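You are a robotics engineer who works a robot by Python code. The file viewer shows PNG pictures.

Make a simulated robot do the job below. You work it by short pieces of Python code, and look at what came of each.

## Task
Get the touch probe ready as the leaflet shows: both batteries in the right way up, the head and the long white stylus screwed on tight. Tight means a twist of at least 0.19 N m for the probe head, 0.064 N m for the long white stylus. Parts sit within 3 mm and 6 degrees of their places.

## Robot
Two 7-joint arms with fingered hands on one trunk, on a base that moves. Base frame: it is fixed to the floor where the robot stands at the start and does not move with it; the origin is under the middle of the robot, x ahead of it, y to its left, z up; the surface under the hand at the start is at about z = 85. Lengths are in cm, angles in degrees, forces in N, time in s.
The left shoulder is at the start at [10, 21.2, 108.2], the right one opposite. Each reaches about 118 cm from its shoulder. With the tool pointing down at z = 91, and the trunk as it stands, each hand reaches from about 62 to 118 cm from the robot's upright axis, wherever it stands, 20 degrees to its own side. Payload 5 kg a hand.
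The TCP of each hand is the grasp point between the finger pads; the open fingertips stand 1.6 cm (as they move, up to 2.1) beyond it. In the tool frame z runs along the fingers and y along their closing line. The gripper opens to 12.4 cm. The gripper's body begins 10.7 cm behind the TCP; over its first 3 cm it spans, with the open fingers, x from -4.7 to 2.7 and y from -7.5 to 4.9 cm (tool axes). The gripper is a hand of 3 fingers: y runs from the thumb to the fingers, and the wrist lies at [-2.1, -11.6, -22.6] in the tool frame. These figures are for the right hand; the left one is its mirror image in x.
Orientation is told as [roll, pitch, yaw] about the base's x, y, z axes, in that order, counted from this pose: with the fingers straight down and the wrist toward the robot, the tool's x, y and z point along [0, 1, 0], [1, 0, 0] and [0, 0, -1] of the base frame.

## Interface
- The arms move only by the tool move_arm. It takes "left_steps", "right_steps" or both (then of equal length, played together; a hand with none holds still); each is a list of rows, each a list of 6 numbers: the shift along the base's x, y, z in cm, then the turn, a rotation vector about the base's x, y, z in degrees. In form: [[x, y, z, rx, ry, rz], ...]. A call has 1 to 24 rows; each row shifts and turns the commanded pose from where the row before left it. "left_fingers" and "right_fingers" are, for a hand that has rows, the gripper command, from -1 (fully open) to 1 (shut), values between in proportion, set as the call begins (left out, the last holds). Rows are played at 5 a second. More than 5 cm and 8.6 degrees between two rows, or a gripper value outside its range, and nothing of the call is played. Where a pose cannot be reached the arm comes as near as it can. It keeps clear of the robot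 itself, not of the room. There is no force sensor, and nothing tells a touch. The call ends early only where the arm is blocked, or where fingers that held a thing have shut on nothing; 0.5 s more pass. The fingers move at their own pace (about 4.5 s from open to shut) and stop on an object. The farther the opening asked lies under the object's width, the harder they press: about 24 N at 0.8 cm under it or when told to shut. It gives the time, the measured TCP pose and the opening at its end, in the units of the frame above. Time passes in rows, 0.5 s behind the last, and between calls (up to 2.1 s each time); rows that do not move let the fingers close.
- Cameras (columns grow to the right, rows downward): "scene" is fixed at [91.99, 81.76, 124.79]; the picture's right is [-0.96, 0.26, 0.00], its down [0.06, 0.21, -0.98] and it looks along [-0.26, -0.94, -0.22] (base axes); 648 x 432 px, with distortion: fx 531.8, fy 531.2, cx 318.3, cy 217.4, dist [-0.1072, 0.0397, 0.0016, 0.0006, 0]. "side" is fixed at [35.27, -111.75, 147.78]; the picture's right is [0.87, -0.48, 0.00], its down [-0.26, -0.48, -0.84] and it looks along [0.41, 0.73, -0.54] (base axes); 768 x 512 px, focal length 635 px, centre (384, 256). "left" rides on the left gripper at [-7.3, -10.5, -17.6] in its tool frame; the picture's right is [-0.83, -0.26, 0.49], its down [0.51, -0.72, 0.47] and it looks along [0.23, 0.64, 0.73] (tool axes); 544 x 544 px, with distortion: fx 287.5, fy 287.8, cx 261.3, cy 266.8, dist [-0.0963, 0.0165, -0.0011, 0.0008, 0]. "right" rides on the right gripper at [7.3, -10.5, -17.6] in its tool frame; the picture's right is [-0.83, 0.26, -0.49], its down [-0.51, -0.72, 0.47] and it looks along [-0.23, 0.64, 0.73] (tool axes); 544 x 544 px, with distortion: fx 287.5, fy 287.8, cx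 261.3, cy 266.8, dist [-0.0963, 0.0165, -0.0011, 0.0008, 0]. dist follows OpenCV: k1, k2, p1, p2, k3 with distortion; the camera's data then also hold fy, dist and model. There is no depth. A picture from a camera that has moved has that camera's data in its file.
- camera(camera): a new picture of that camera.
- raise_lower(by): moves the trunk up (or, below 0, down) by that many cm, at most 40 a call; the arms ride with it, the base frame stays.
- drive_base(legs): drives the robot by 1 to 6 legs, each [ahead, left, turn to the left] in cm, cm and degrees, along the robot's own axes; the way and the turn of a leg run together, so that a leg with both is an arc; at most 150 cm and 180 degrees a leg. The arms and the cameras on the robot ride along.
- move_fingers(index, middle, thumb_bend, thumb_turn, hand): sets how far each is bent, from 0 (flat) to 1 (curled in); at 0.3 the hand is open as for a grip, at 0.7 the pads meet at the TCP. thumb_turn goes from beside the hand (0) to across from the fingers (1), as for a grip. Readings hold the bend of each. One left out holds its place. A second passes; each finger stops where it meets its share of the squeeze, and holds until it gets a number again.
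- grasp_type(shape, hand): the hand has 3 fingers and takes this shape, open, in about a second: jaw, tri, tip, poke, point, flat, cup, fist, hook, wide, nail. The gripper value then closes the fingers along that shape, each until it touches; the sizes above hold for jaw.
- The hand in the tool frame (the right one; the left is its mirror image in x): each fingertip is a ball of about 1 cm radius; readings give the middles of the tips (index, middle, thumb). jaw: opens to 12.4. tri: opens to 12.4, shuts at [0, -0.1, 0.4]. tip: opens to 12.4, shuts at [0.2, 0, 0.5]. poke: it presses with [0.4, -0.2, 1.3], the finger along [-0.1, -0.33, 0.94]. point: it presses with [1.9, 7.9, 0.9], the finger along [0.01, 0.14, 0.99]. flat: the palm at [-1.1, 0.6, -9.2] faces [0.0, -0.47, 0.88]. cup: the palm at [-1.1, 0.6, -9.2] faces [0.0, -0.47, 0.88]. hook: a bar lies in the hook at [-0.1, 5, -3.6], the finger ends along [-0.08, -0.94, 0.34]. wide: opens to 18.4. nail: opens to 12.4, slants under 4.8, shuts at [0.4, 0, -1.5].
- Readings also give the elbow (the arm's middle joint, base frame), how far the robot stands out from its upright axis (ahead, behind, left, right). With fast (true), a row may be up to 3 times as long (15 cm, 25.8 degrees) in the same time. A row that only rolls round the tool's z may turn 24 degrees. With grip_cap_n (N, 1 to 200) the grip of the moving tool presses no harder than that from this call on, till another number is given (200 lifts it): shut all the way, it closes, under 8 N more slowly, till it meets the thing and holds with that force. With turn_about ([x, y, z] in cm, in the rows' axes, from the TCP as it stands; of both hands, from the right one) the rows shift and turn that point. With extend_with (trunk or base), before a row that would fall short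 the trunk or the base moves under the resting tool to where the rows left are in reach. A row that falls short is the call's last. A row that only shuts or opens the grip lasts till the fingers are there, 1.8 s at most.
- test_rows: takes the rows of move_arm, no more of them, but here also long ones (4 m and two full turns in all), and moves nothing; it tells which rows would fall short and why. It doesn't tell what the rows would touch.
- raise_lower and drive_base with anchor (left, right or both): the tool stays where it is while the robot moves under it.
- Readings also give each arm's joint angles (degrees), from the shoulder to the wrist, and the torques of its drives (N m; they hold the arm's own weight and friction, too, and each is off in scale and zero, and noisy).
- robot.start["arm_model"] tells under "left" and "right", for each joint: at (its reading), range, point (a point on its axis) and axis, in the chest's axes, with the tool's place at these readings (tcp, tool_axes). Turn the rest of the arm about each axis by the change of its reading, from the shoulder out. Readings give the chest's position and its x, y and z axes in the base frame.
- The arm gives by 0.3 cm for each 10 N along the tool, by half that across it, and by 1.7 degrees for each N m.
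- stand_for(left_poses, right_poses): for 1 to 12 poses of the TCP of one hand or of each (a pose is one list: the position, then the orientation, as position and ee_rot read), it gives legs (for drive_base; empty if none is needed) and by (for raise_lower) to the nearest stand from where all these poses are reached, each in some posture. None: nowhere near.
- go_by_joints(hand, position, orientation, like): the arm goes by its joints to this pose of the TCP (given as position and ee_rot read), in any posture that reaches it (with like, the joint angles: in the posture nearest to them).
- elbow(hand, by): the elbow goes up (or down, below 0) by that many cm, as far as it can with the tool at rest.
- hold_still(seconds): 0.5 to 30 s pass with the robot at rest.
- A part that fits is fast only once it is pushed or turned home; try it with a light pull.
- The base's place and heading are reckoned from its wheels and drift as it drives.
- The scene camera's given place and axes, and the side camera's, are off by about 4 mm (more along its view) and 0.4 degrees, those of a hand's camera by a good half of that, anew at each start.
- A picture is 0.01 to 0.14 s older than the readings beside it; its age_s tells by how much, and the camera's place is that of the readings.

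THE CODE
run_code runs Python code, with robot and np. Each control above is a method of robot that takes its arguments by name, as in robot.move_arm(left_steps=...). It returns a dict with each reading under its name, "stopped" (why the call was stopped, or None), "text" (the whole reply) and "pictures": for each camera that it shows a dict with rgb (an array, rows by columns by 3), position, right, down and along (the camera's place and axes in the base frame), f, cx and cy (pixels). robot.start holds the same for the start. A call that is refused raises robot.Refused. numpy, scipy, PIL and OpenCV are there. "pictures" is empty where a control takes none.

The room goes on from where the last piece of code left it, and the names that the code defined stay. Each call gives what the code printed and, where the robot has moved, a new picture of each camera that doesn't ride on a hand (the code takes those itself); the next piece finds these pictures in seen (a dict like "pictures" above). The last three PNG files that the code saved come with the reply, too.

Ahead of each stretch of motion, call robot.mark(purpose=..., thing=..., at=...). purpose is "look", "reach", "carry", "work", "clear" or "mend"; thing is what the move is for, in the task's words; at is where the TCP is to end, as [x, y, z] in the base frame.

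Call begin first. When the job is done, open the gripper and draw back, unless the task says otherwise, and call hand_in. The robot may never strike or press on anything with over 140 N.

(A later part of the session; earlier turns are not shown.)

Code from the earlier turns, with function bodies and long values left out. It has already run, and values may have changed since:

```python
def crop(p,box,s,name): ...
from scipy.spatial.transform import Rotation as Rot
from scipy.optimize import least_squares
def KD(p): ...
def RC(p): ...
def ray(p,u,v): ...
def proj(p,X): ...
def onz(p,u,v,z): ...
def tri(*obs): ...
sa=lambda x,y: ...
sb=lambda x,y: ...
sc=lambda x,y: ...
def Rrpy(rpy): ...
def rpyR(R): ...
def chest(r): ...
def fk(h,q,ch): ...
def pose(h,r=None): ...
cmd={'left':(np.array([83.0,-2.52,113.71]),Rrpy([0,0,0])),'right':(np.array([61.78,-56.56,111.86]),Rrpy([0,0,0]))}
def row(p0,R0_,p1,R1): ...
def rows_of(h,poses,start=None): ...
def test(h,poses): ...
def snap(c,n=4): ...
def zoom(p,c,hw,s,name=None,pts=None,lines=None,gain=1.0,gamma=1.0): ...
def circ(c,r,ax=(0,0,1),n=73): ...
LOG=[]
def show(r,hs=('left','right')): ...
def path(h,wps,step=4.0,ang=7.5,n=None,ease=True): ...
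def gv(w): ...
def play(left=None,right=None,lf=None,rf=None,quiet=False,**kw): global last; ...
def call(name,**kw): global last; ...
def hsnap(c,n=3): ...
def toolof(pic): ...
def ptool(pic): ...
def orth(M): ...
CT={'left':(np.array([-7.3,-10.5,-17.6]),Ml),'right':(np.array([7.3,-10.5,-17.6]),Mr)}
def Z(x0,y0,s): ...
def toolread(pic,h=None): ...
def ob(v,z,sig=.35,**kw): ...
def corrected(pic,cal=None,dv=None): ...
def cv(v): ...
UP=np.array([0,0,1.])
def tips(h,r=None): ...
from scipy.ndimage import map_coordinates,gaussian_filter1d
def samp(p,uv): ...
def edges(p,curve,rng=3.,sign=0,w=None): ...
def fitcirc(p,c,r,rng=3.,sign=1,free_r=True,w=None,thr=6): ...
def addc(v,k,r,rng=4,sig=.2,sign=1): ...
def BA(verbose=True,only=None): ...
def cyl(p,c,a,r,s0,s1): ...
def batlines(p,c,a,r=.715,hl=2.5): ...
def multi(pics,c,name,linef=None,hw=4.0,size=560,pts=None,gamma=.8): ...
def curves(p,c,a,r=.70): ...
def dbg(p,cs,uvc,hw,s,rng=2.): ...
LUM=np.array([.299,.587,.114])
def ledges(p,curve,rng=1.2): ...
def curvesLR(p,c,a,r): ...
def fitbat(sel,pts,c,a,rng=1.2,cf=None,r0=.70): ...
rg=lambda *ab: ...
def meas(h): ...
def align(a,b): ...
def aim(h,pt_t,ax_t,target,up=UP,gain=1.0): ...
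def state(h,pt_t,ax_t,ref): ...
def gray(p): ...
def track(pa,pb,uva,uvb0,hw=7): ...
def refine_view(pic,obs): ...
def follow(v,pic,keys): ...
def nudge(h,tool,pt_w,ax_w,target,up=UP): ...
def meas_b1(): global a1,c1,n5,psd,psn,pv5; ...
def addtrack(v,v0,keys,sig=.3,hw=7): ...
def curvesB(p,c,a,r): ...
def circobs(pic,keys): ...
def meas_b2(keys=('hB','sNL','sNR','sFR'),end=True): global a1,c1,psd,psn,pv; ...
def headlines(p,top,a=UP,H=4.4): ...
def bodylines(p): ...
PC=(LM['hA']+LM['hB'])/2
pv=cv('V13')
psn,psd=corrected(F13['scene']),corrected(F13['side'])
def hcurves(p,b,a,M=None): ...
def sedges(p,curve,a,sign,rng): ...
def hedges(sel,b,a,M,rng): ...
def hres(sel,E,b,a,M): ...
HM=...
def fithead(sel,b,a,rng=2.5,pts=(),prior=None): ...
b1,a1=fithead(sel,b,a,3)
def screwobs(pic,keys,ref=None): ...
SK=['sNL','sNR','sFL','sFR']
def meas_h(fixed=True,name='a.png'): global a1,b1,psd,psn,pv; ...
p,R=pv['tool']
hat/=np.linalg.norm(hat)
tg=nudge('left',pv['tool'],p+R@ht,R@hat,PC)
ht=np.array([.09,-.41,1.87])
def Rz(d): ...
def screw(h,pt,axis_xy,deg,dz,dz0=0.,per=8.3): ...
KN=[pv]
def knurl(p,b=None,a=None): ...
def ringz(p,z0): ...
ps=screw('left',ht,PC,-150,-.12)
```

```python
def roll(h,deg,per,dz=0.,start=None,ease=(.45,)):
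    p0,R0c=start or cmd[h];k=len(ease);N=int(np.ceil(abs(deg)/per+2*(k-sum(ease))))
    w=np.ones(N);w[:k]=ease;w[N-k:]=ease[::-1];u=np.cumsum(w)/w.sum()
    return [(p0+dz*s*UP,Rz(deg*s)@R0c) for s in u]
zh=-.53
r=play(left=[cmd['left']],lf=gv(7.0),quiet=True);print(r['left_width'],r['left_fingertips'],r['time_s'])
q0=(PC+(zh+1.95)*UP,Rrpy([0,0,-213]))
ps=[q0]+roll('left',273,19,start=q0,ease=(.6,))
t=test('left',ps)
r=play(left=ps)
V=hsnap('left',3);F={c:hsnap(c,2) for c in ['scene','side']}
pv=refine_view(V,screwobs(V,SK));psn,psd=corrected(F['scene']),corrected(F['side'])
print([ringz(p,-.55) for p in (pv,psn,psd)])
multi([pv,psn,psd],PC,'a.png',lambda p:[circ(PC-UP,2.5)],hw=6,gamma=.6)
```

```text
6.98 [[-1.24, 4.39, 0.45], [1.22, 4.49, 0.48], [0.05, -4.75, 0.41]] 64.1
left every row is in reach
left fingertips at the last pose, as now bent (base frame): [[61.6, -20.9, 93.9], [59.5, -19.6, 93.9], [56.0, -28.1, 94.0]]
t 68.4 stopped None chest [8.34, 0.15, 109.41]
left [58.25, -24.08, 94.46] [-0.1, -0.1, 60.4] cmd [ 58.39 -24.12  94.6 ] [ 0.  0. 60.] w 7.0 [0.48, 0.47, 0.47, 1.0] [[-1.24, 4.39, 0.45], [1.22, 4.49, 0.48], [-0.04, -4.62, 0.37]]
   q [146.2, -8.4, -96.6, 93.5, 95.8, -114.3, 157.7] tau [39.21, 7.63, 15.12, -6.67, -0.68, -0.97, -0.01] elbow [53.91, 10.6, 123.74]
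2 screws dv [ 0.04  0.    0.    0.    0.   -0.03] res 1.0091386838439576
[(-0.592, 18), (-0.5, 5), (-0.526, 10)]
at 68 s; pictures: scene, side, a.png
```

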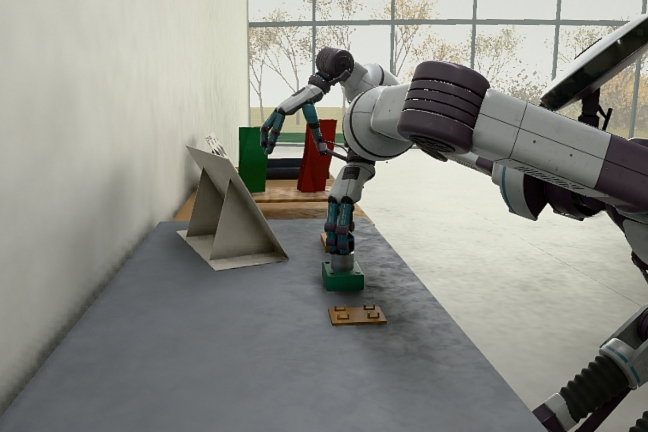

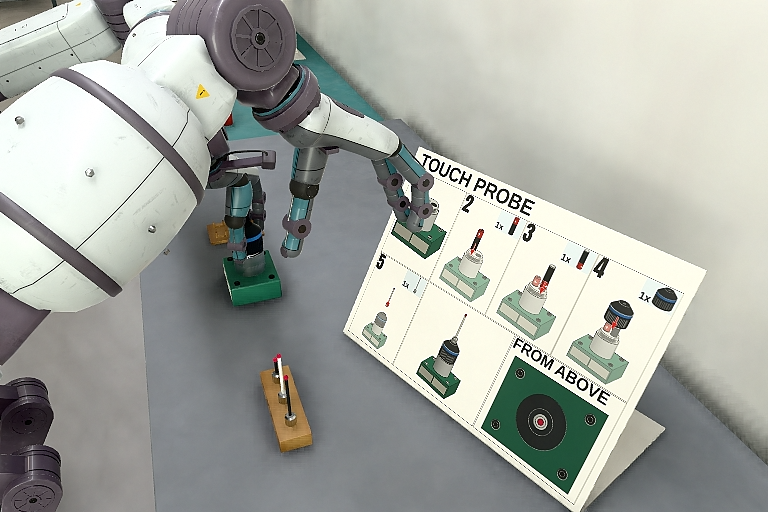

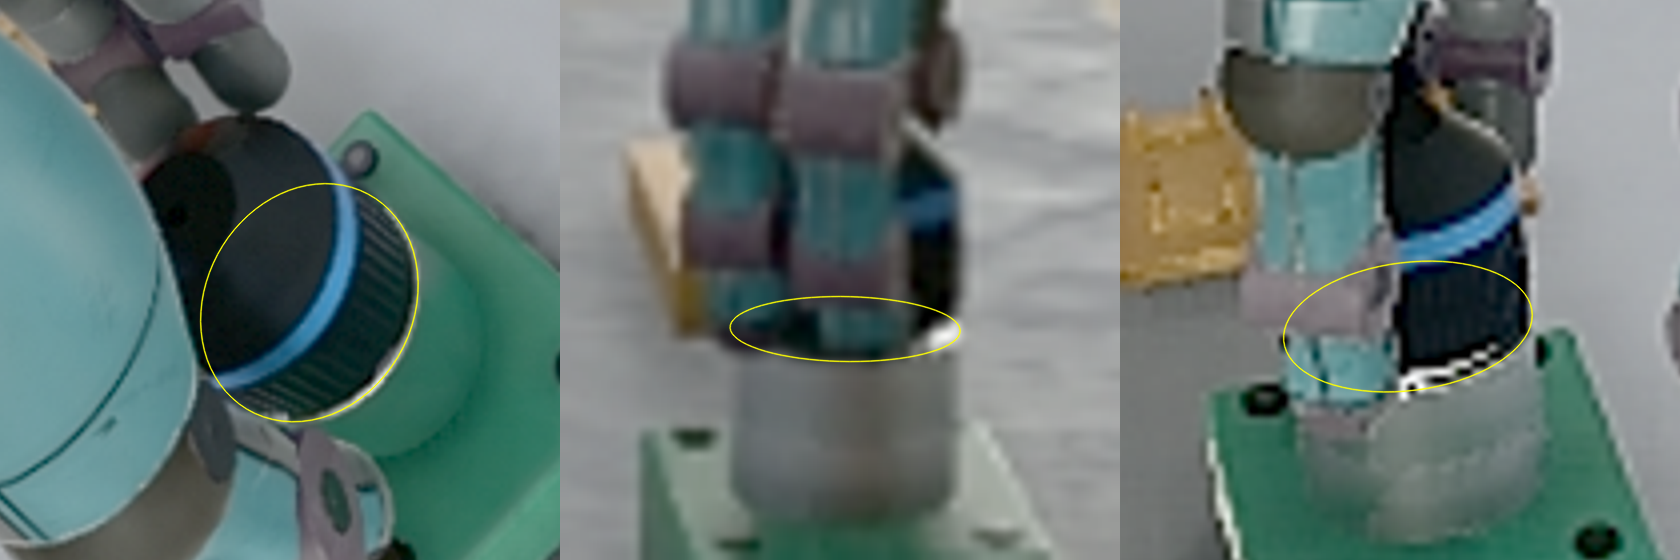

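```python
def look(z0,name='a.png',n=3):
    global pv,psn,psd
    V=hsnap('left',n);F={c:hsnap(c,2) for c in ['scene','side']}
    pv=refine_view(V,screwobs(V,SK));psn,psd=corrected(F['scene']),corrected(F['side'])
    zs=[ringz(p,z0) for p in (pv,psn,psd)];print('ring z',zs,'knurl',knurl(pv,PC+z0*UP,UP))
    multi([pv,psn,psd],PC,name,lambda p:[circ(PC-UP,2.5)],hw=6,gamma=.6)
r=play(left=[cmd['left']],lf=1,grip_cap_n=12)
look(-.57,'a.png')
try: r=play(left=roll('left',-290,13,dz=-.12))
except robot.Refused as e:
    print('refused',e);r=play(left=roll('left',-290,13))
look(-.68,'b.png')
```

```text
t 70.2 stopped None chest [8.34, 0.14, 109.41]
left [58.24, -24.04, 94.41] [0.1, -0.1, 60.2] cmd [ 58.39 -24.12  94.6 ] [ 0.  0. 60.] w 4.18 [0.57, 0.58, 0.56, 1.0] [[-1.2, 2.93, 0.46], [1.22, 2.96, 0.52], [0.0, -3.31, 0.33]]
   q [146.2, -8.5, -96.7, 93.5, 95.8, -114.4, 157.5] tau [38.82, 7.47, 14.92, -6.91, -0.77, -0.86, 0.02] elbow [53.91, 10.6, 123.74]
2 screws dv [-0.   -0.02 -0.   -0.    0.01 -0.01] res 0.3900157536935467
ring z [(-0.597, 14), (-0.493, 3), (-0.524, 9)] knurl (np.int64(47), -0.22, 1.54)
t 75.4 stopped None chest [8.41, 0.1, 109.23]
left [58.24, -24.2, 94.26] [0.4, -0.2, 130.2] cmd [ 58.39 -24.12  94.48] [  0.   0. 130.] w 4.02 [0.57, 0.59, 0.57, 1.0] [[-1.39, 2.91, 0.55], [1.31, 2.79, 0.39], [0.0, -3.34, 0.43]]
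   q [142.0, -10.6, -97.9, 73.4, 129.0, -115.3, -144.2] tau [41.84, 7.16, 11.86, -6.08, -0.21, -1.52, 0.24] elbow [54.86, 9.0, 120.02]
3 screws dv [-0.01  0.02  0.02  0.01 -0.   -0.01] res 1.5969247386047414
ring z [(-0.699, 16), (-0.611, 14), (-0.651, 18)] knurl (np.int64(47), 0.45, 0.76)
at 75 s; pictures: scene, side, a.png, b.png
```

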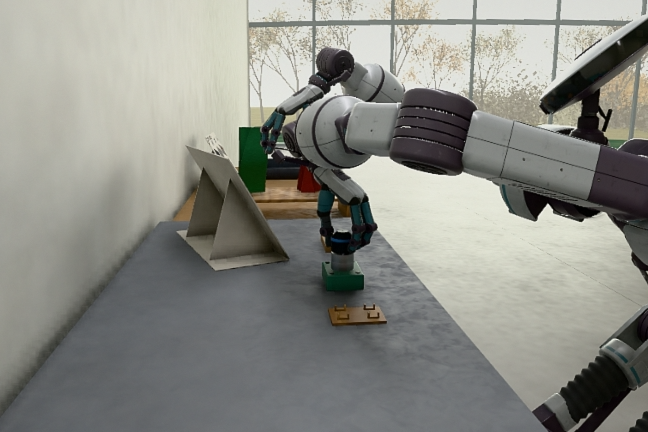

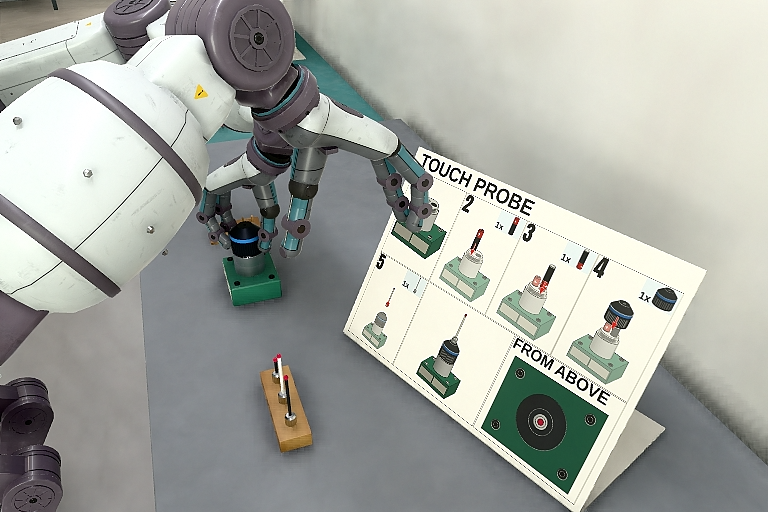

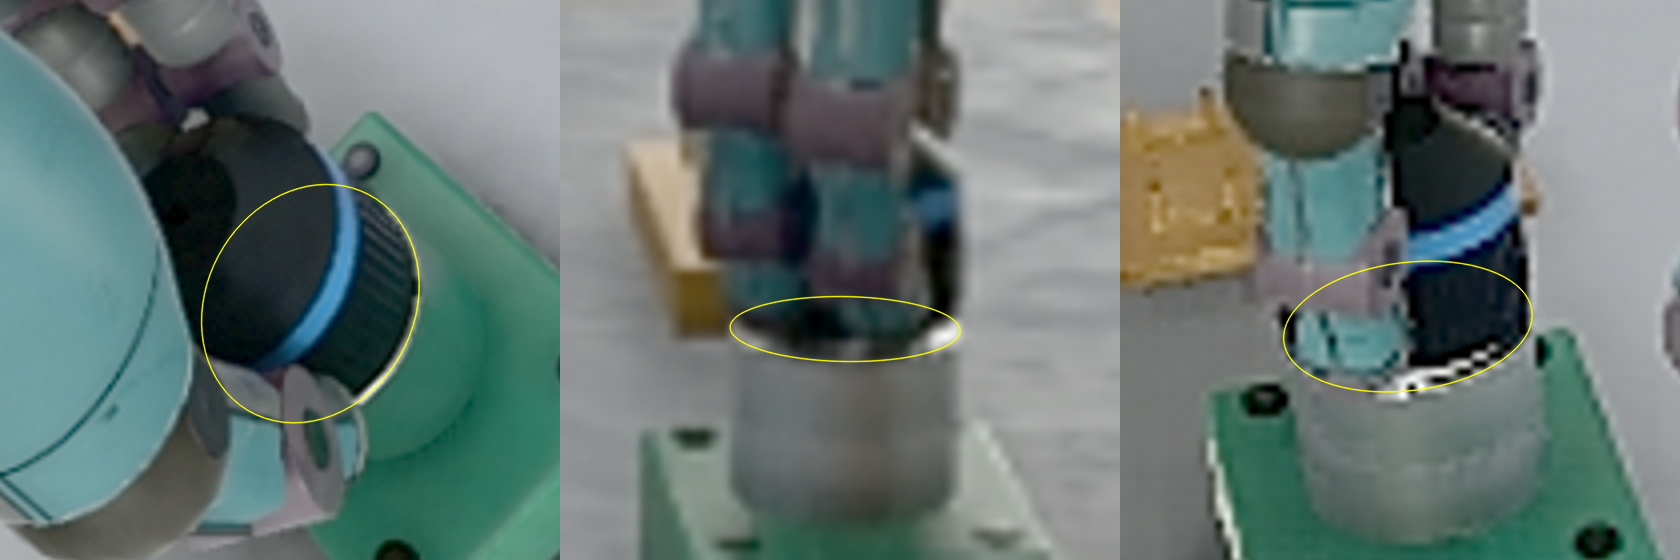

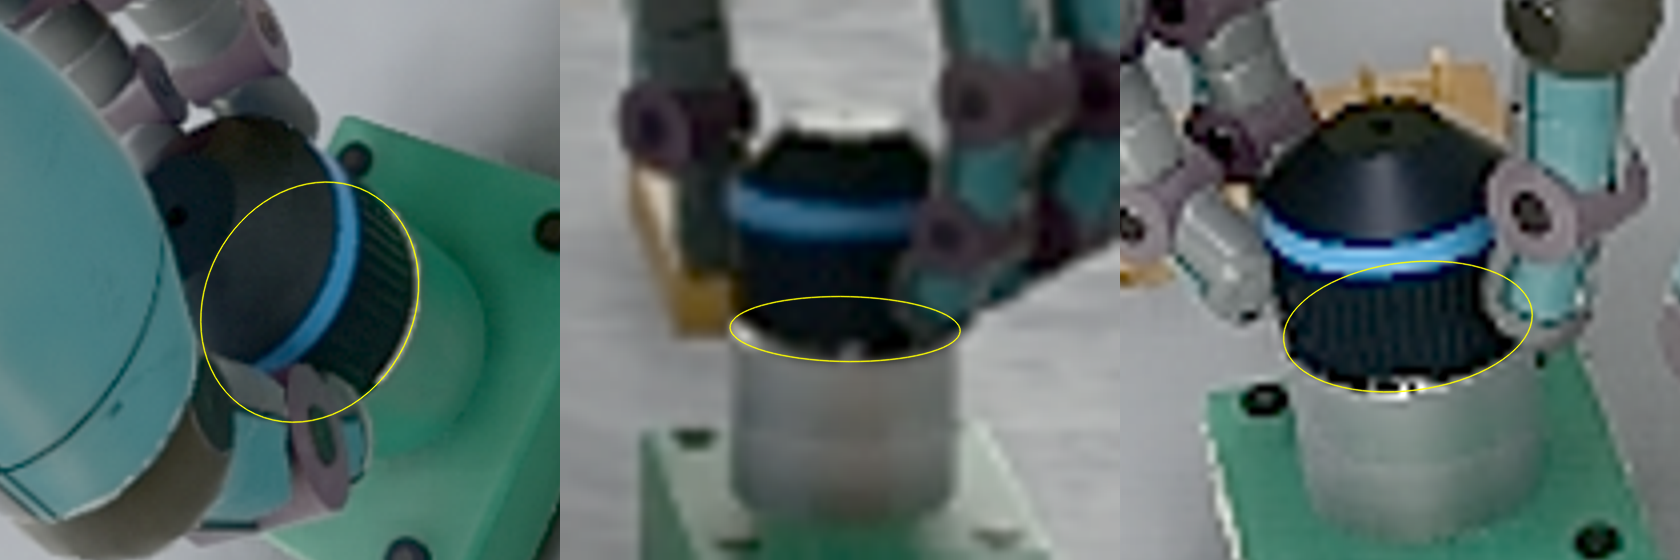

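```python
def rewind(deg=290,cap=12):
    r=play(left=[cmd['left']],lf=gv(6.8),quiet=True)
    r=play(left=roll('left',deg,20,ease=(.55,)),quiet=True)
    if r['stopped']: return r
    return play(left=[cmd['left']],lf=1,grip_cap_n=cap)
r=rewind();look(-.68,'a.png')
if not r['stopped']:
    r=play(left=roll('left',-290,13,dz=-.11));look(-.8,'b.png')
```

```text
t 83.0 stopped None chest [8.38, -0.01, 109.44]
left [58.25, -24.14, 94.13] [-0.1, -0.2, 60.2] cmd [ 58.39 -24.12  94.48] [ 0.  0. 60.] w 4.19 [0.57, 0.58, 0.56, 1.0] [[-1.26, 3.01, 0.54], [1.24, 2.89, 0.34], [0.02, -3.34, 0.38]]
   q [145.5, -8.5, -96.4, 93.6, 95.1, -114.8, 157.7] tau [39.15, 6.4, 15.53, -6.89, -0.74, -1.12, 0.03] elbow [54.35, 10.5, 123.22]
3 screws dv [ 0.02  0.07  0.01  0.01  0.   -0.  ] res 1.327819119415488
ring z [(-0.718, 14), (-0.616, 4), (-0.65, 9)] knurl (np.int64(46), 3.62, 1.51)
t 88.3 stopped None chest [8.41, -0.05, 109.39]
left [58.36, -24.09, 94.07] [0.0, -0.1, 130.1] cmd [ 58.39 -24.12  94.37] [  0.   0. 130.] w 4.22 [0.58, 0.59, 0.56, 1.0] [[-1.16, 2.94, 0.56], [1.31, 2.87, 0.41], [0.0, -3.41, 0.31]]
   q [141.5, -10.6, -97.7, 73.7, 128.3, -115.4, -143.7] tau [43.8, 7.61, 14.58, -7.59, 0.3, -1.68, 0.11] elbow [54.76, 8.92, 119.81]
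2 screws dv [-0.07 -0.01  0.01  0.01  0.01  0.03] res 1.3655195100929134
ring z [(-0.818, 16), (-0.731, 15), (-0.778, 18)] knurl (np.int64(47), 2.78, 0.75)
at 88 s; pictures: scene, side, a.png, b.png
```

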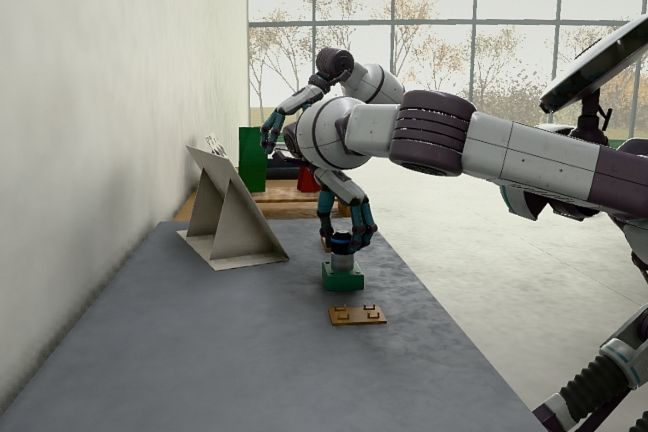

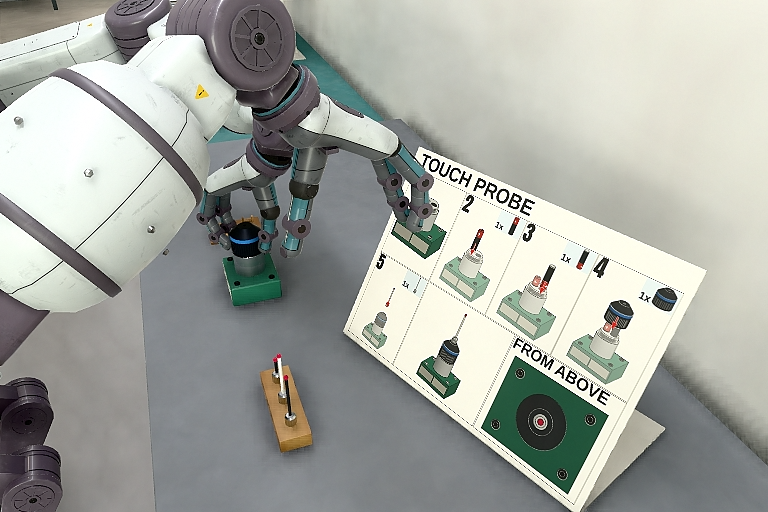

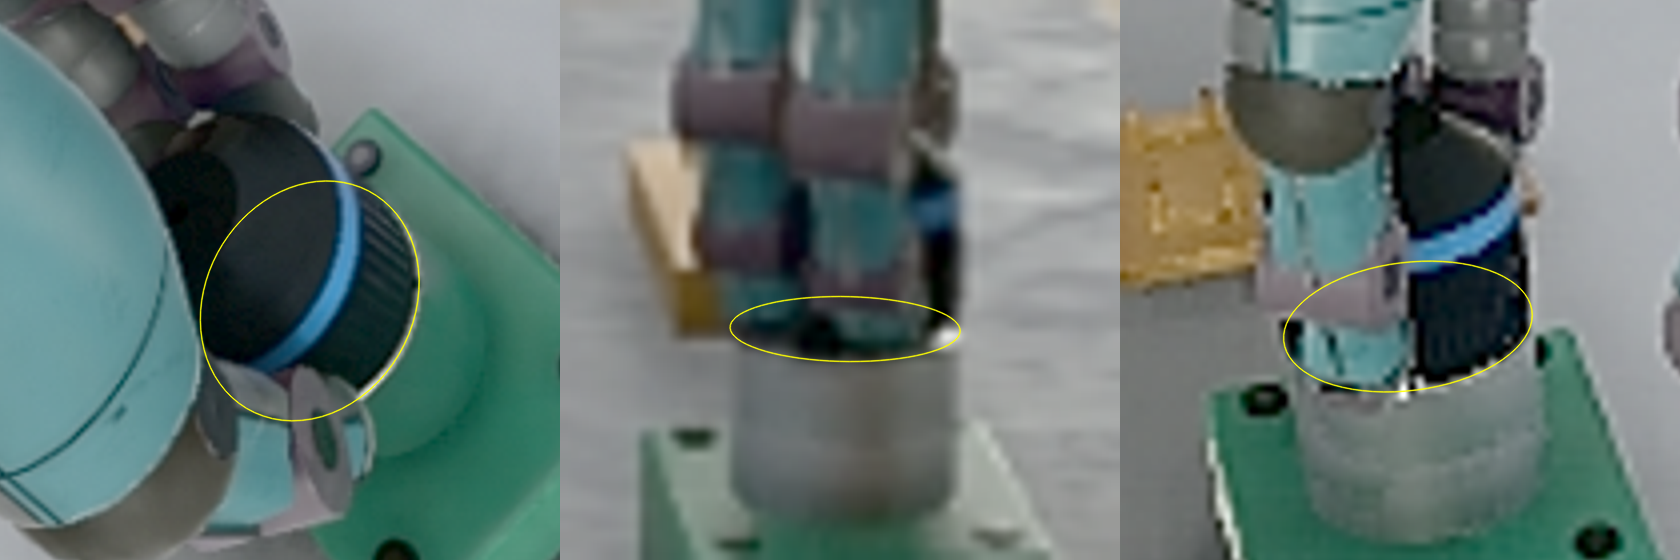

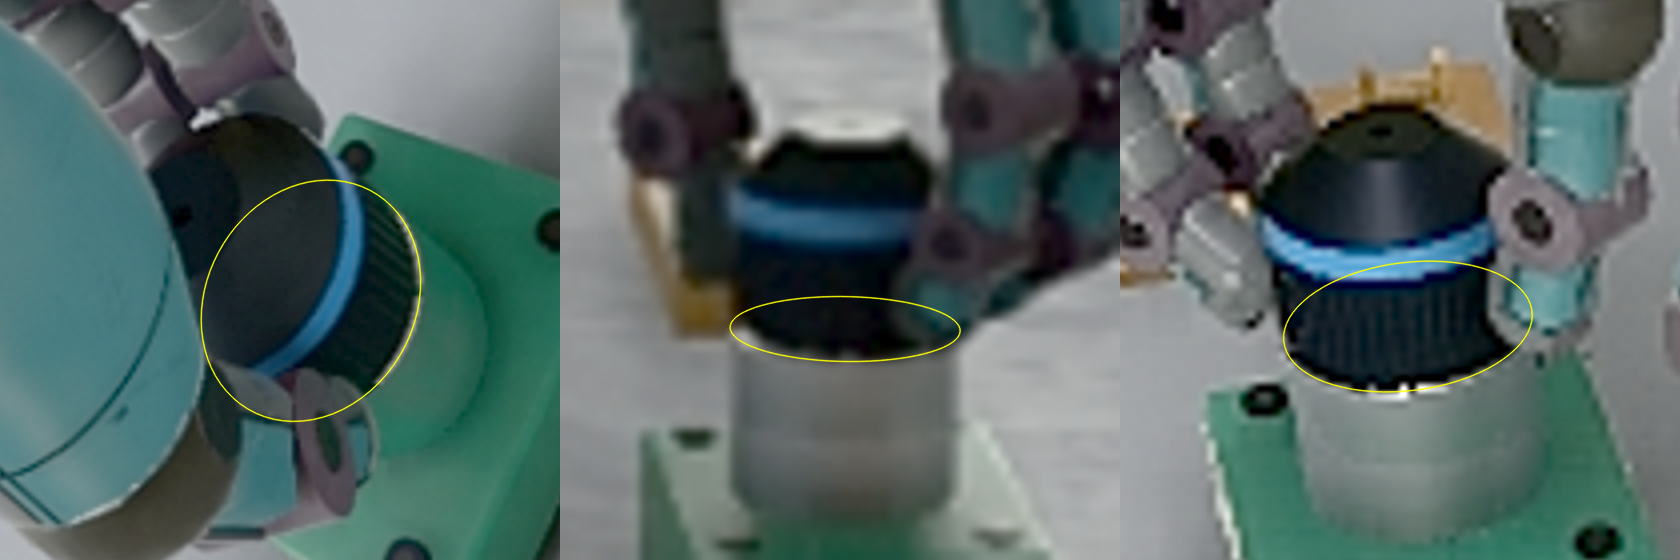

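```python
def twist(r,h='left'):
    t=np.array(r[h+'_fingertips']);return round(float((t[0,0]+t[1,0])/2-t[2,0]),2)
def sideknurl(p,z0):
    b=PC+z0*UP;t=np.arange(-150,-60,.25);tr=np.radians(t);I=0
    for z in np.linspace(.7,1.7,6): I=I+samp(p,proj(p,b+z*UP+2.5*np.c_[np.cos(tr),np.sin(tr),0*tr]))@LUM
    I=I/6;ok=gaussian_filter1d((I>40).astype(float),10)<.02;I=(I-gaussian_filter1d(np.minimum(I,30),14))*ok
    F=(I*np.exp(-48j*tr)).sum()/max(1,ok.sum());return round(float(-np.degrees(np.angle(F))/48),2),round(float(abs(F)),2),int(ok.sum())
r=play(left=[cmd['left']],lf=gv(6.8),quiet=True)
r=play(left=roll('left',290,20,dz=.2,ease=(.55,)),quiet=True)
r=play(left=[cmd['left']],lf=1,grip_cap_n=12);look(-.8,'a.png');k0=knurl(pv,PC-.8*UP,UP)[1];tw0=twist(r);print('twist',tw0,sideknurl(psd,-.8))
for i in range(4):
    r=play(left=roll('left',-71.25,11,dz=-.03));look(-.82-.03*i,'b.png');k1=knurl(pv,PC+(-.82-.03*i)*UP,UP)[1]
    dk=(k1-k0+3.75)%7.5-3.75;k0=k1;print('twist',twist(r),'slip',dk,sideknurl(psd,-.85))
    if r['stopped'] or abs(twist(r)-tw0)>.35 or abs(dk)>2.2: break
```

```text
t 95.9 stopped None chest [8.39, -0.0, 109.4]
left [58.27, -24.11, 94.48] [0.0, -0.3, 60.3] cmd [ 58.39 -24.12  94.57] [ 0.  0. 60.] w 4.15 [0.57, 0.58, 0.55, 1.0] [[-1.3, 2.95, 0.48], [1.17, 2.87, 0.46], [-0.01, -3.27, 0.29]]
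   q [145.5, -8.6, -96.1, 93.3, 95.0, -115.3, 157.7] tau [39.46, 6.18, 15.59, -6.91, -0.66, -0.82, 0.04] elbow [54.05, 10.47, 123.21]
2 screws dv [ 0.05  0.01 -0.01  0.01 -0.01 -0.01] res 0.9762281129006507
ring z [(-0.812, 15), (-0.748, 3), (-0.769, 9)] knurl (np.int64(46), -2.35, 1.6)
twist -0.06 (2.8, 0.25, 148)
t 98.2 stopped None chest [8.4, 0.02, 109.4]
left [58.41, -24.07, 94.3] [0.0, -0.2, -11.2] cmd [ 58.39 -24.12  94.54] [  0.     0.   -11.25] w 4.08 [0.57, 0.58, 0.56, 1.0] [[-1.3, 2.95, 0.48], [1.13, 2.8, 0.49], [-0.01, -3.27, 0.29]]
   q [145.7, 6.8, -95.3, 114.2, 69.2, -84.2, 99.3] tau [36.21, 1.2, 16.27, -4.02, -0.28, 0.97, 0.14] elbow [55.38, 23.24, 123.8]
3 screws dv [-0.03 -0.01  0.04 -0.    0.01  0.  ] res 0.8276614488852374
ring z [(-0.851, 16), (-0.767, 21), (-0.807, 21)] knurl (np.int64(47), -3.1, 1.55)
twist -0.08 slip -0.75 (-2.15, 0.03, 360)
t 100.2 stopped None chest [8.35, -0.07, 109.58]
left [58.41, -24.04, 94.34] [-0.1, -0.2, -82.0] cmd [ 58.39 -24.12  94.51] [  0.    0.  -82.5] w 4.07 [0.57, 0.58, 0.57, 1.0] [[-1.3, 2.95, 0.48], [1.13, 2.8, 0.49], [-0.01, -3.27, 0.29]]
   q [135.5, 17.2, -89.3, 108.1, 92.8, -53.9, 11.1] tau [41.43, 0.1, 18.39, -2.41, 0.75, 1.38, 0.15] elbow [56.09, 31.88, 115.94]
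2 screws dv [ 0.02 -0.04  0.01 -0.01 -0.    0.  ] res 0.8675131270368591
ring z [(-0.897, 14), (-0.793, 12), (-0.837, 10)] knurl (np.int64(46), -3.04, 1.76)
twist -0.08 slip 0.06000000000000005 (-1.83, 0.89, 85)
t 102.2 stopped None chest [8.47, 0.01, 109.3]
left [58.4, -24.33, 94.32] [0.3, -0.1, -153.4] cmd [ 58.39 -24.12  94.48] [   0.      0.   -153.75] w 4.03 [0.57, 0.58, 0.57, 1.0] [[-1.3, 2.95, 0.48], [1.32, 2.82, 0.42], [-0.14, -3.32, 0.43]]
   q [125.4, 4.0, -78.1, 83.4, 123.1, -89.8, -70.7] tau [46.39, 1.12, 15.83, -1.13, 1.0, -0.59, -0.01] elbow [57.89, 20.91, 108.05]
numpy/_core/fromnumeric.py:3860: RuntimeWarning: Mean of empty slice.
  return _methods._mean(a, axis=axis, dtype=dtype,
numpy/_core/_methods.py:144: RuntimeWarning: invalid value encountered in scalar divide
  ret = ret.dtype.type(ret / rcount)
2 screws dv [-0.09  0.05 -0.03  0.    0.01  0.01] res 1.8484704732753543
ring z [(-0.917, 14), (-0.838, 15), (-0.847, 18)] knurl (np.int64(47), -0.56, 1.58)
twist 0.15 slip 2.4800000000000004 (0.56, 0.28, 191)
at 102 s; pictures: scene, side, a.png, b.png
```

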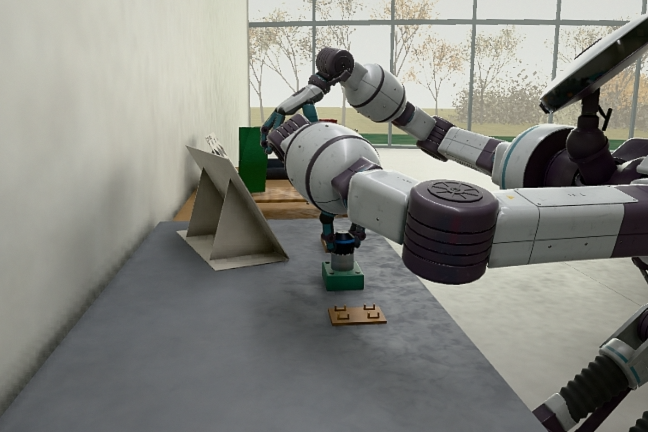

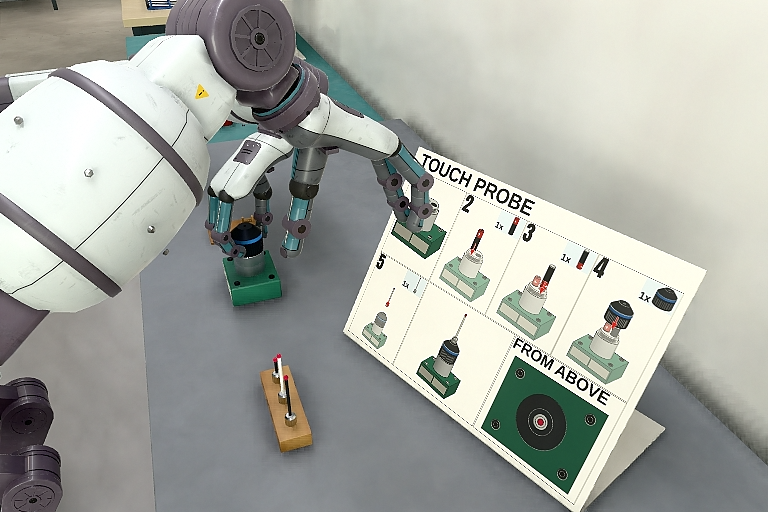

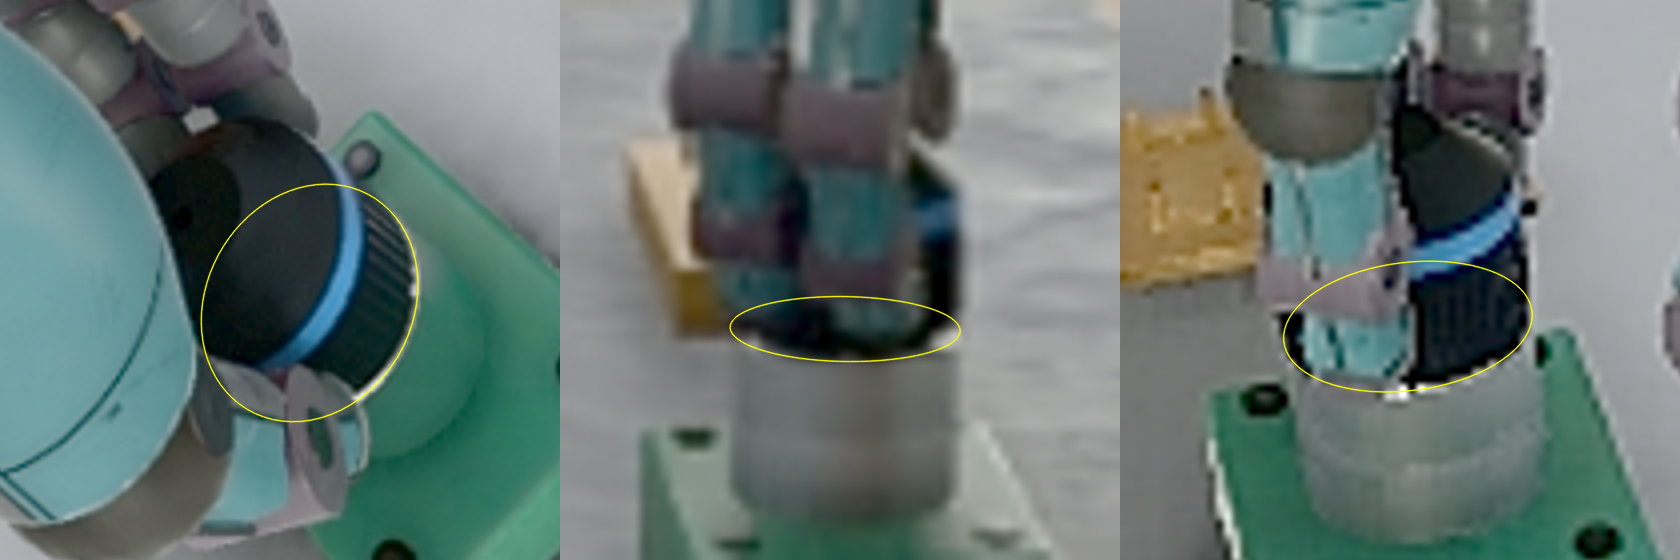

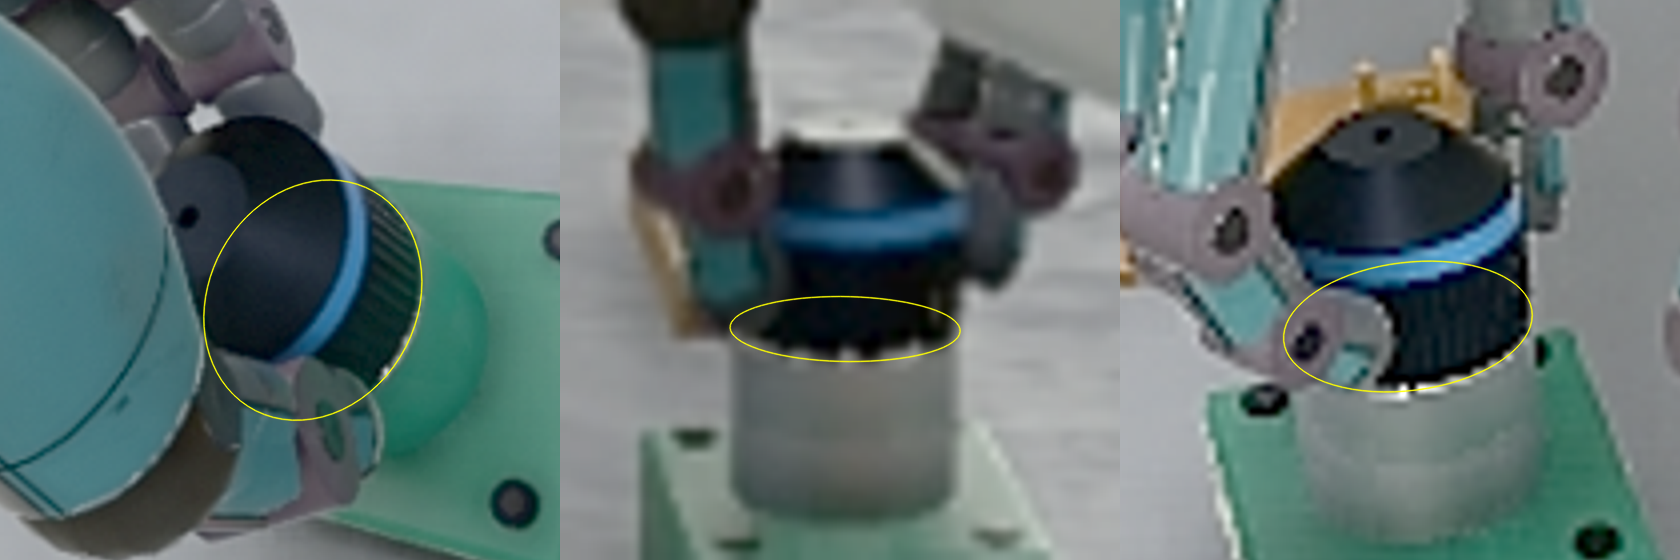

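```python
import warnings;warnings.filterwarnings('ignore')
def step_h(deg,z,**kw):
    global k0
    r=play(left=roll('left',deg,7,dz=-.01),**kw);look(z,'b.png');k1=knurl(pv,PC+z*UP,UP)[1]
    dk=(k1-k0+3.75)%7.5-3.75;k0=k1;print('twist',twist(r),'slip %.2f'%dk,sideknurl(psd,z));return r,dk
r,dk=step_h(-26.25,-.88)
```

```text
t 103.6 stopped None chest [8.47, -0.01, 109.32]
left [58.25, -24.23, 94.3] [0.1, 0.0, -179.0] cmd [ 58.39 -24.12  94.47] [   0.    0. -180.] w 4.1 [0.57, 0.59, 0.57, 1.0] [[-1.27, 2.83, 0.54], [1.32, 2.82, 0.42], [-0.31, -3.43, 0.4]]
   q [128.2, -2.0, -81.5, 76.4, 127.2, -103.1, -93.3] tau [46.12, 1.84, 15.16, -1.52, 1.24, -1.96, 0.1] elbow [57.53, 15.87, 110.3]
0 screws dv [0. 0. 0. 0. 0. 0.] res 0.0
ring z [None, (-0.839, 19), (-0.867, 21)] knurl (np.int64(45), 3.5, 0.07)
twist 0.34 slip -3.44 (0.67, 0.18, 320)
at 104 s; pictures: scene, side, b.png
```

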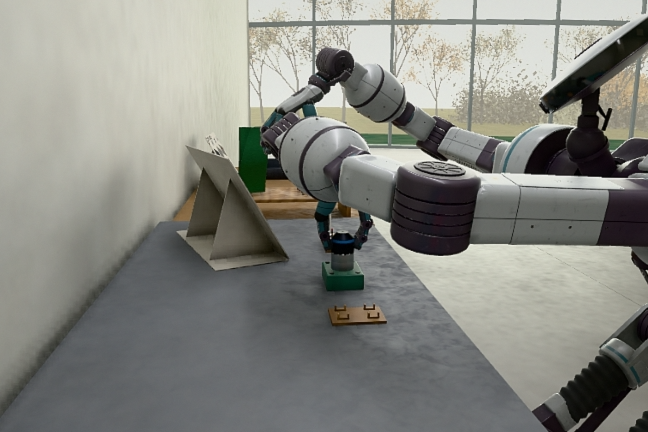

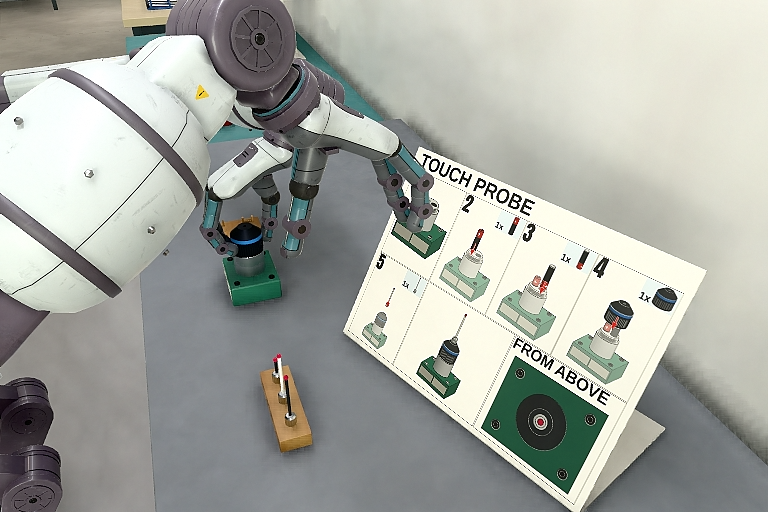

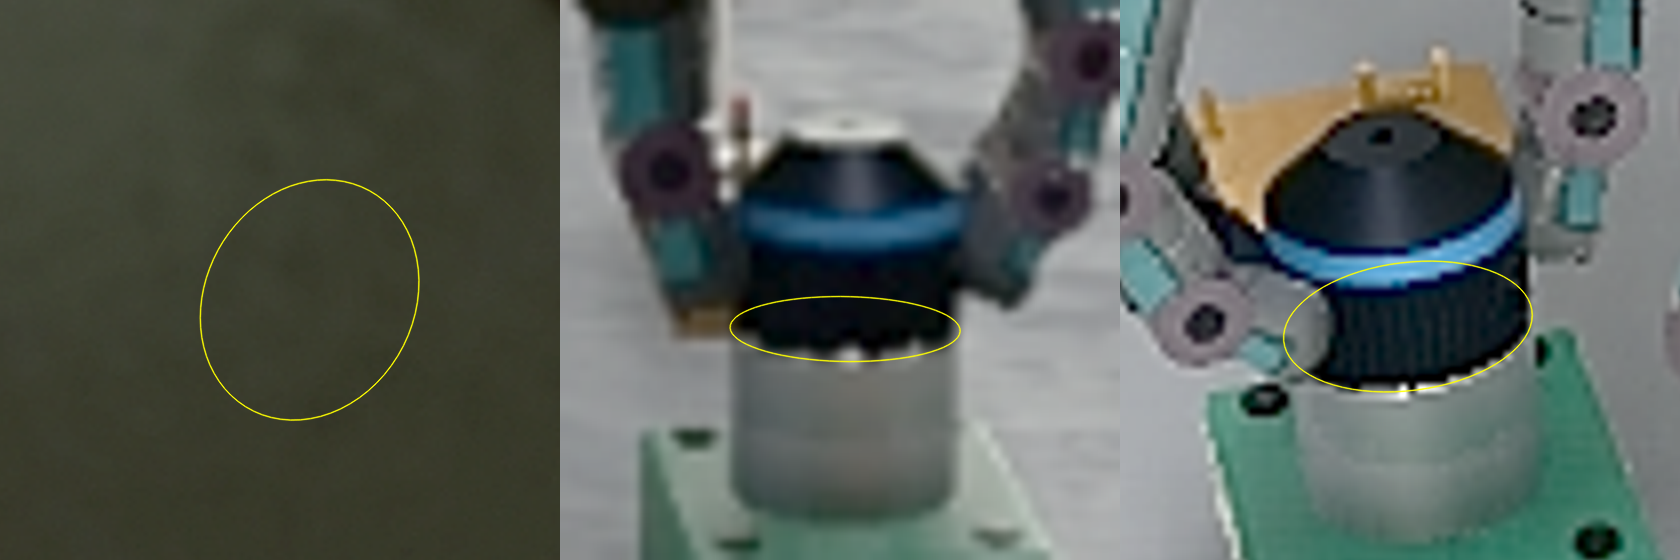

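```python
def camclear(h,r):
    p,R,pts,axs=fk(h,r[h+'_joint angles'],chest(r));c=p+R@CT[h][0];w=pts[5];d=axs[4]*np.sign(axs[4]@(pts[3]-w))
    s=(c-w)@d;return round(float(s),1),round(float(np.linalg.norm(c-w-s*d)),1)
for r_ in LOG[-22:]: print(r_['time_s'],r_['left_ee_rot'][2],r_['left_joint angles'][4:],camclear('left',r_),r_['left_joint torques'][4:])
_=zoom(pv,(272,272),272,1,'a.png',gamma=.6)
_=zoom(psd,(290,130),(120,130),4,'b.png')
_=zoom(psn,(330,180),(110,90),5,'c.png')
```

```text
44.9 -29.7 [70.1, -58.8, 30.3] (-4.9, 9.5) [-0.51, 1.08, 0.11]
46.8 -29.7 [70.1, -58.8, 30.3] (-4.9, 9.5) [-0.41, 1.26, 0.18]
51.6 50.1 [92.6, -112.4, 147.6] (-4.6, 9.7) [-0.94, -1.07, 0.13]
53.1 50.0 [92.2, -113.2, 146.7] (-4.6, 9.7) [-0.87, -1.07, 0.12]
54.4 50.0 [91.6, -112.5, 147.6] (-4.6, 9.7) [-0.37, -1.1, -0.16]
58.1 -69.6 [80.6, -55.6, 31.4] (-5.2, 9.4) [-0.28, 0.58, 0.0]
62.6 140.2 [130.2, -115.4, -133.8] (6.8, 8.3) [0.27, -0.76, 0.06]
64.1 140.1 [130.1, -115.3, -133.8] (6.8, 8.3) [0.6, -1.0, -0.04]
68.4 60.4 [95.8, -114.3, 157.7] (-3.2, 10.2) [-0.68, -0.97, -0.01]
70.2 60.2 [95.8, -114.4, 157.5] (-3.2, 10.2) [-0.77, -0.86, 0.02]
75.4 130.2 [129.0, -115.3, -144.2] (5.4, 9.2) [-0.21, -1.52, 0.24]
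77.0 130.4 [128.8, -115.3, -143.8] (5.5, 9.2) [0.44, -1.13, 0.08]
81.2 60.3 [95.1, -114.7, 158.0] (-3.1, 10.3) [-0.7, -0.99, 0.08]
83.0 60.2 [95.1, -114.8, 157.7] (-3.1, 10.3) [-0.74, -1.12, 0.03]
88.3 130.1 [128.3, -115.4, -143.7] (5.5, 9.2) [0.3, -1.68, 0.11]
89.8 130.5 [128.4, -115.4, -143.5] (5.5, 9.2) [0.39, -1.03, 0.05]
93.9 60.5 [95.0, -115.2, 157.8] (-3.0, 10.3) [-0.7, -1.16, 0.1]
95.9 60.3 [95.0, -115.3, 157.7] (-3.0, 10.3) [-0.66, -0.82, 0.04]
98.2 -11.2 [69.2, -84.2, 99.3] (-10.1, 3.7) [-0.28, 0.97, 0.14]
100.2 -82.0 [92.8, -53.9, 11.1] (-2.5, 10.4) [0.75, 1.38, 0.15]
102.2 -153.4 [123.1, -89.8, -70.7] (9.6, 4.8) [1.0, -0.59, -0.01]
103.6 -179.0 [127.2, -103.1, -93.3] (10.1, 3.6) [1.24, -1.96, 0.1]
a.png origin 0 0 scale 1
b.png origin 170 0 scale 4
c.png origin 220 90 scale 5
at 104 s; pictures: a.png, b.png, c.png
```

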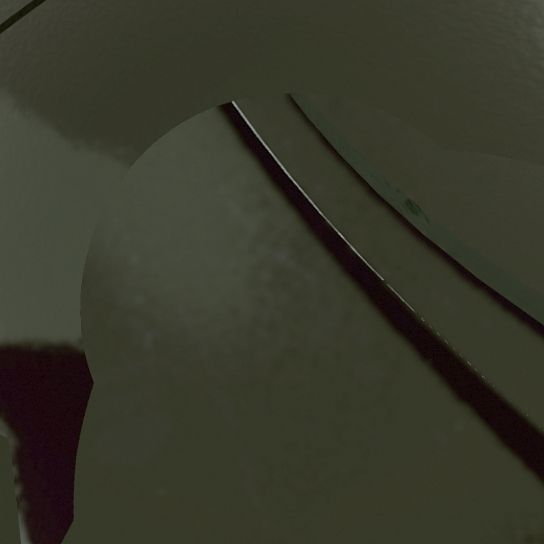

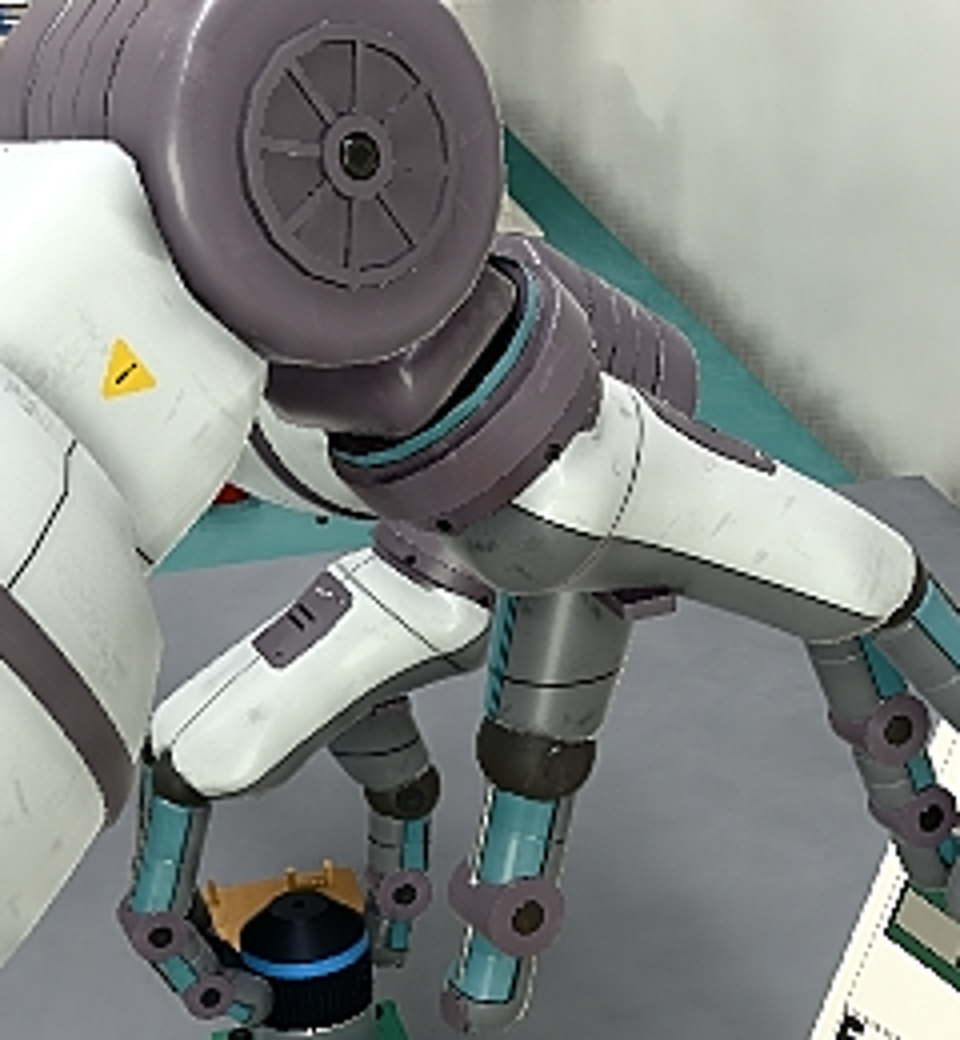

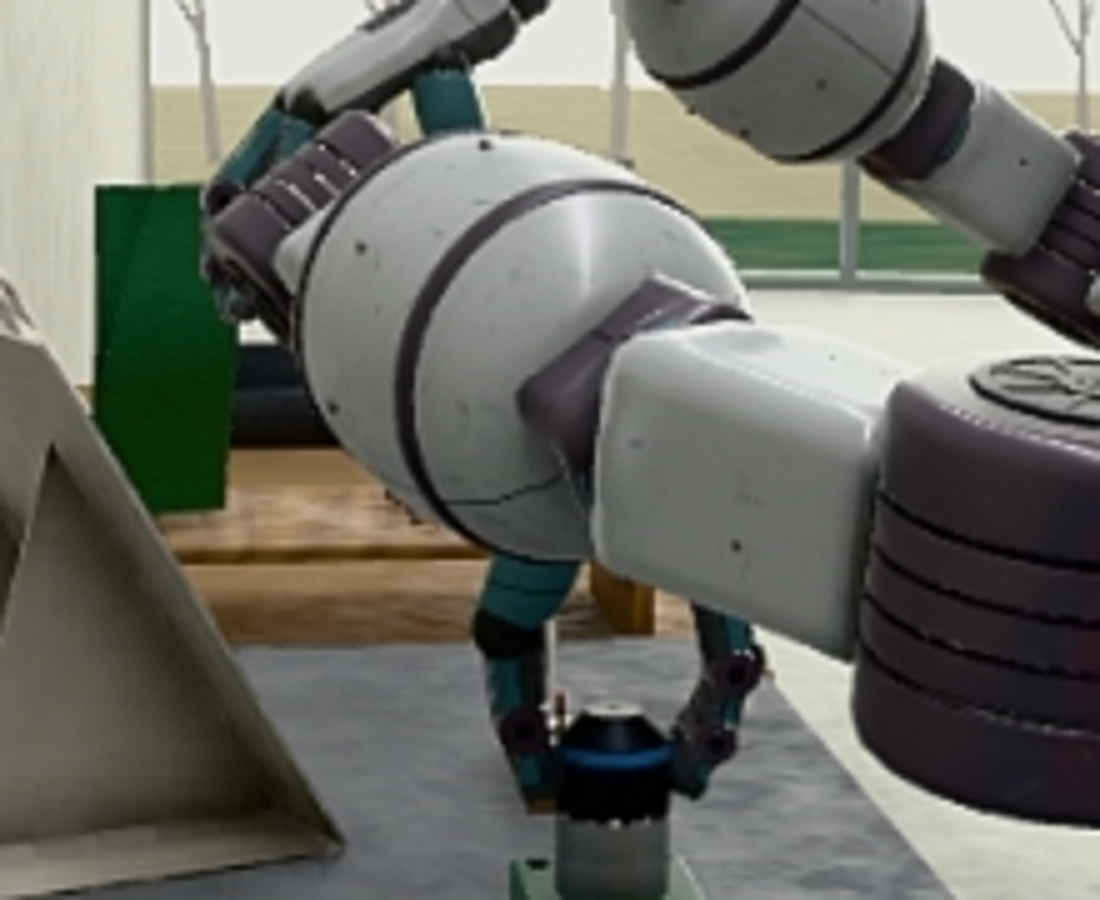

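```python
import matplotlib;matplotlib.use('Agg')
```

```text
Traceback (most recent call last):
  File "code48", line 2, in <module>
    import matplotlib;matplotlib.use('Agg')
    ^^^^^^^^^^^^^^^^^
ModuleNotFoundError: No module named 'matplotlib'
at 104 s; pictures: none, as the robot has not moved
```

```python
def sideprof(p,z0=-.88):
    b=PC+z0*UP;t=np.arange(-160,-50,.25);tr=np.radians(t);I=0
    for z in np.linspace(.5,1.8,10): I=I+samp(p,proj(p,b+z*UP+2.5*np.c_[np.cos(tr),np.sin(tr),0*tr]))@LUM
    return t,I/10
def sidephase(p,N,lo=-128,hi=-85):
    t,I=sideprof(p);m=(t>=lo)&(t<=hi);t=t[m];I=I[m];I=I-np.polyval(np.polyfit(t,I,2),t);w=np.hanning(len(t))**.5
    F=(I*w*np.exp(-1j*N*np.radians(t+106))).sum()/w.sum();return round(float(-np.degrees(np.angle(F))/N),2),round(float(abs(F)),2)
SP=[psd]
print([(N,sidephase(psd,N,-132,-65)[1]) for N in range(32,66,2)])
print(sidephase(psd,44))
```

```text
[(32, 0.0), (34, 0.06), (36, 0.18), (38, 0.36), (40, 0.53), (42, 0.64), (44, 0.64), (46, 0.52), (48, 0.34), (50, 0.19), (52, 0.12), (54, 0.09), (56, 0.05), (58, 0.02), (60, 0.02), (62, 0.03), (64, 0.03)]
(0.08, 0.69)
at 104 s; pictures: none, as the robot has not moved
```

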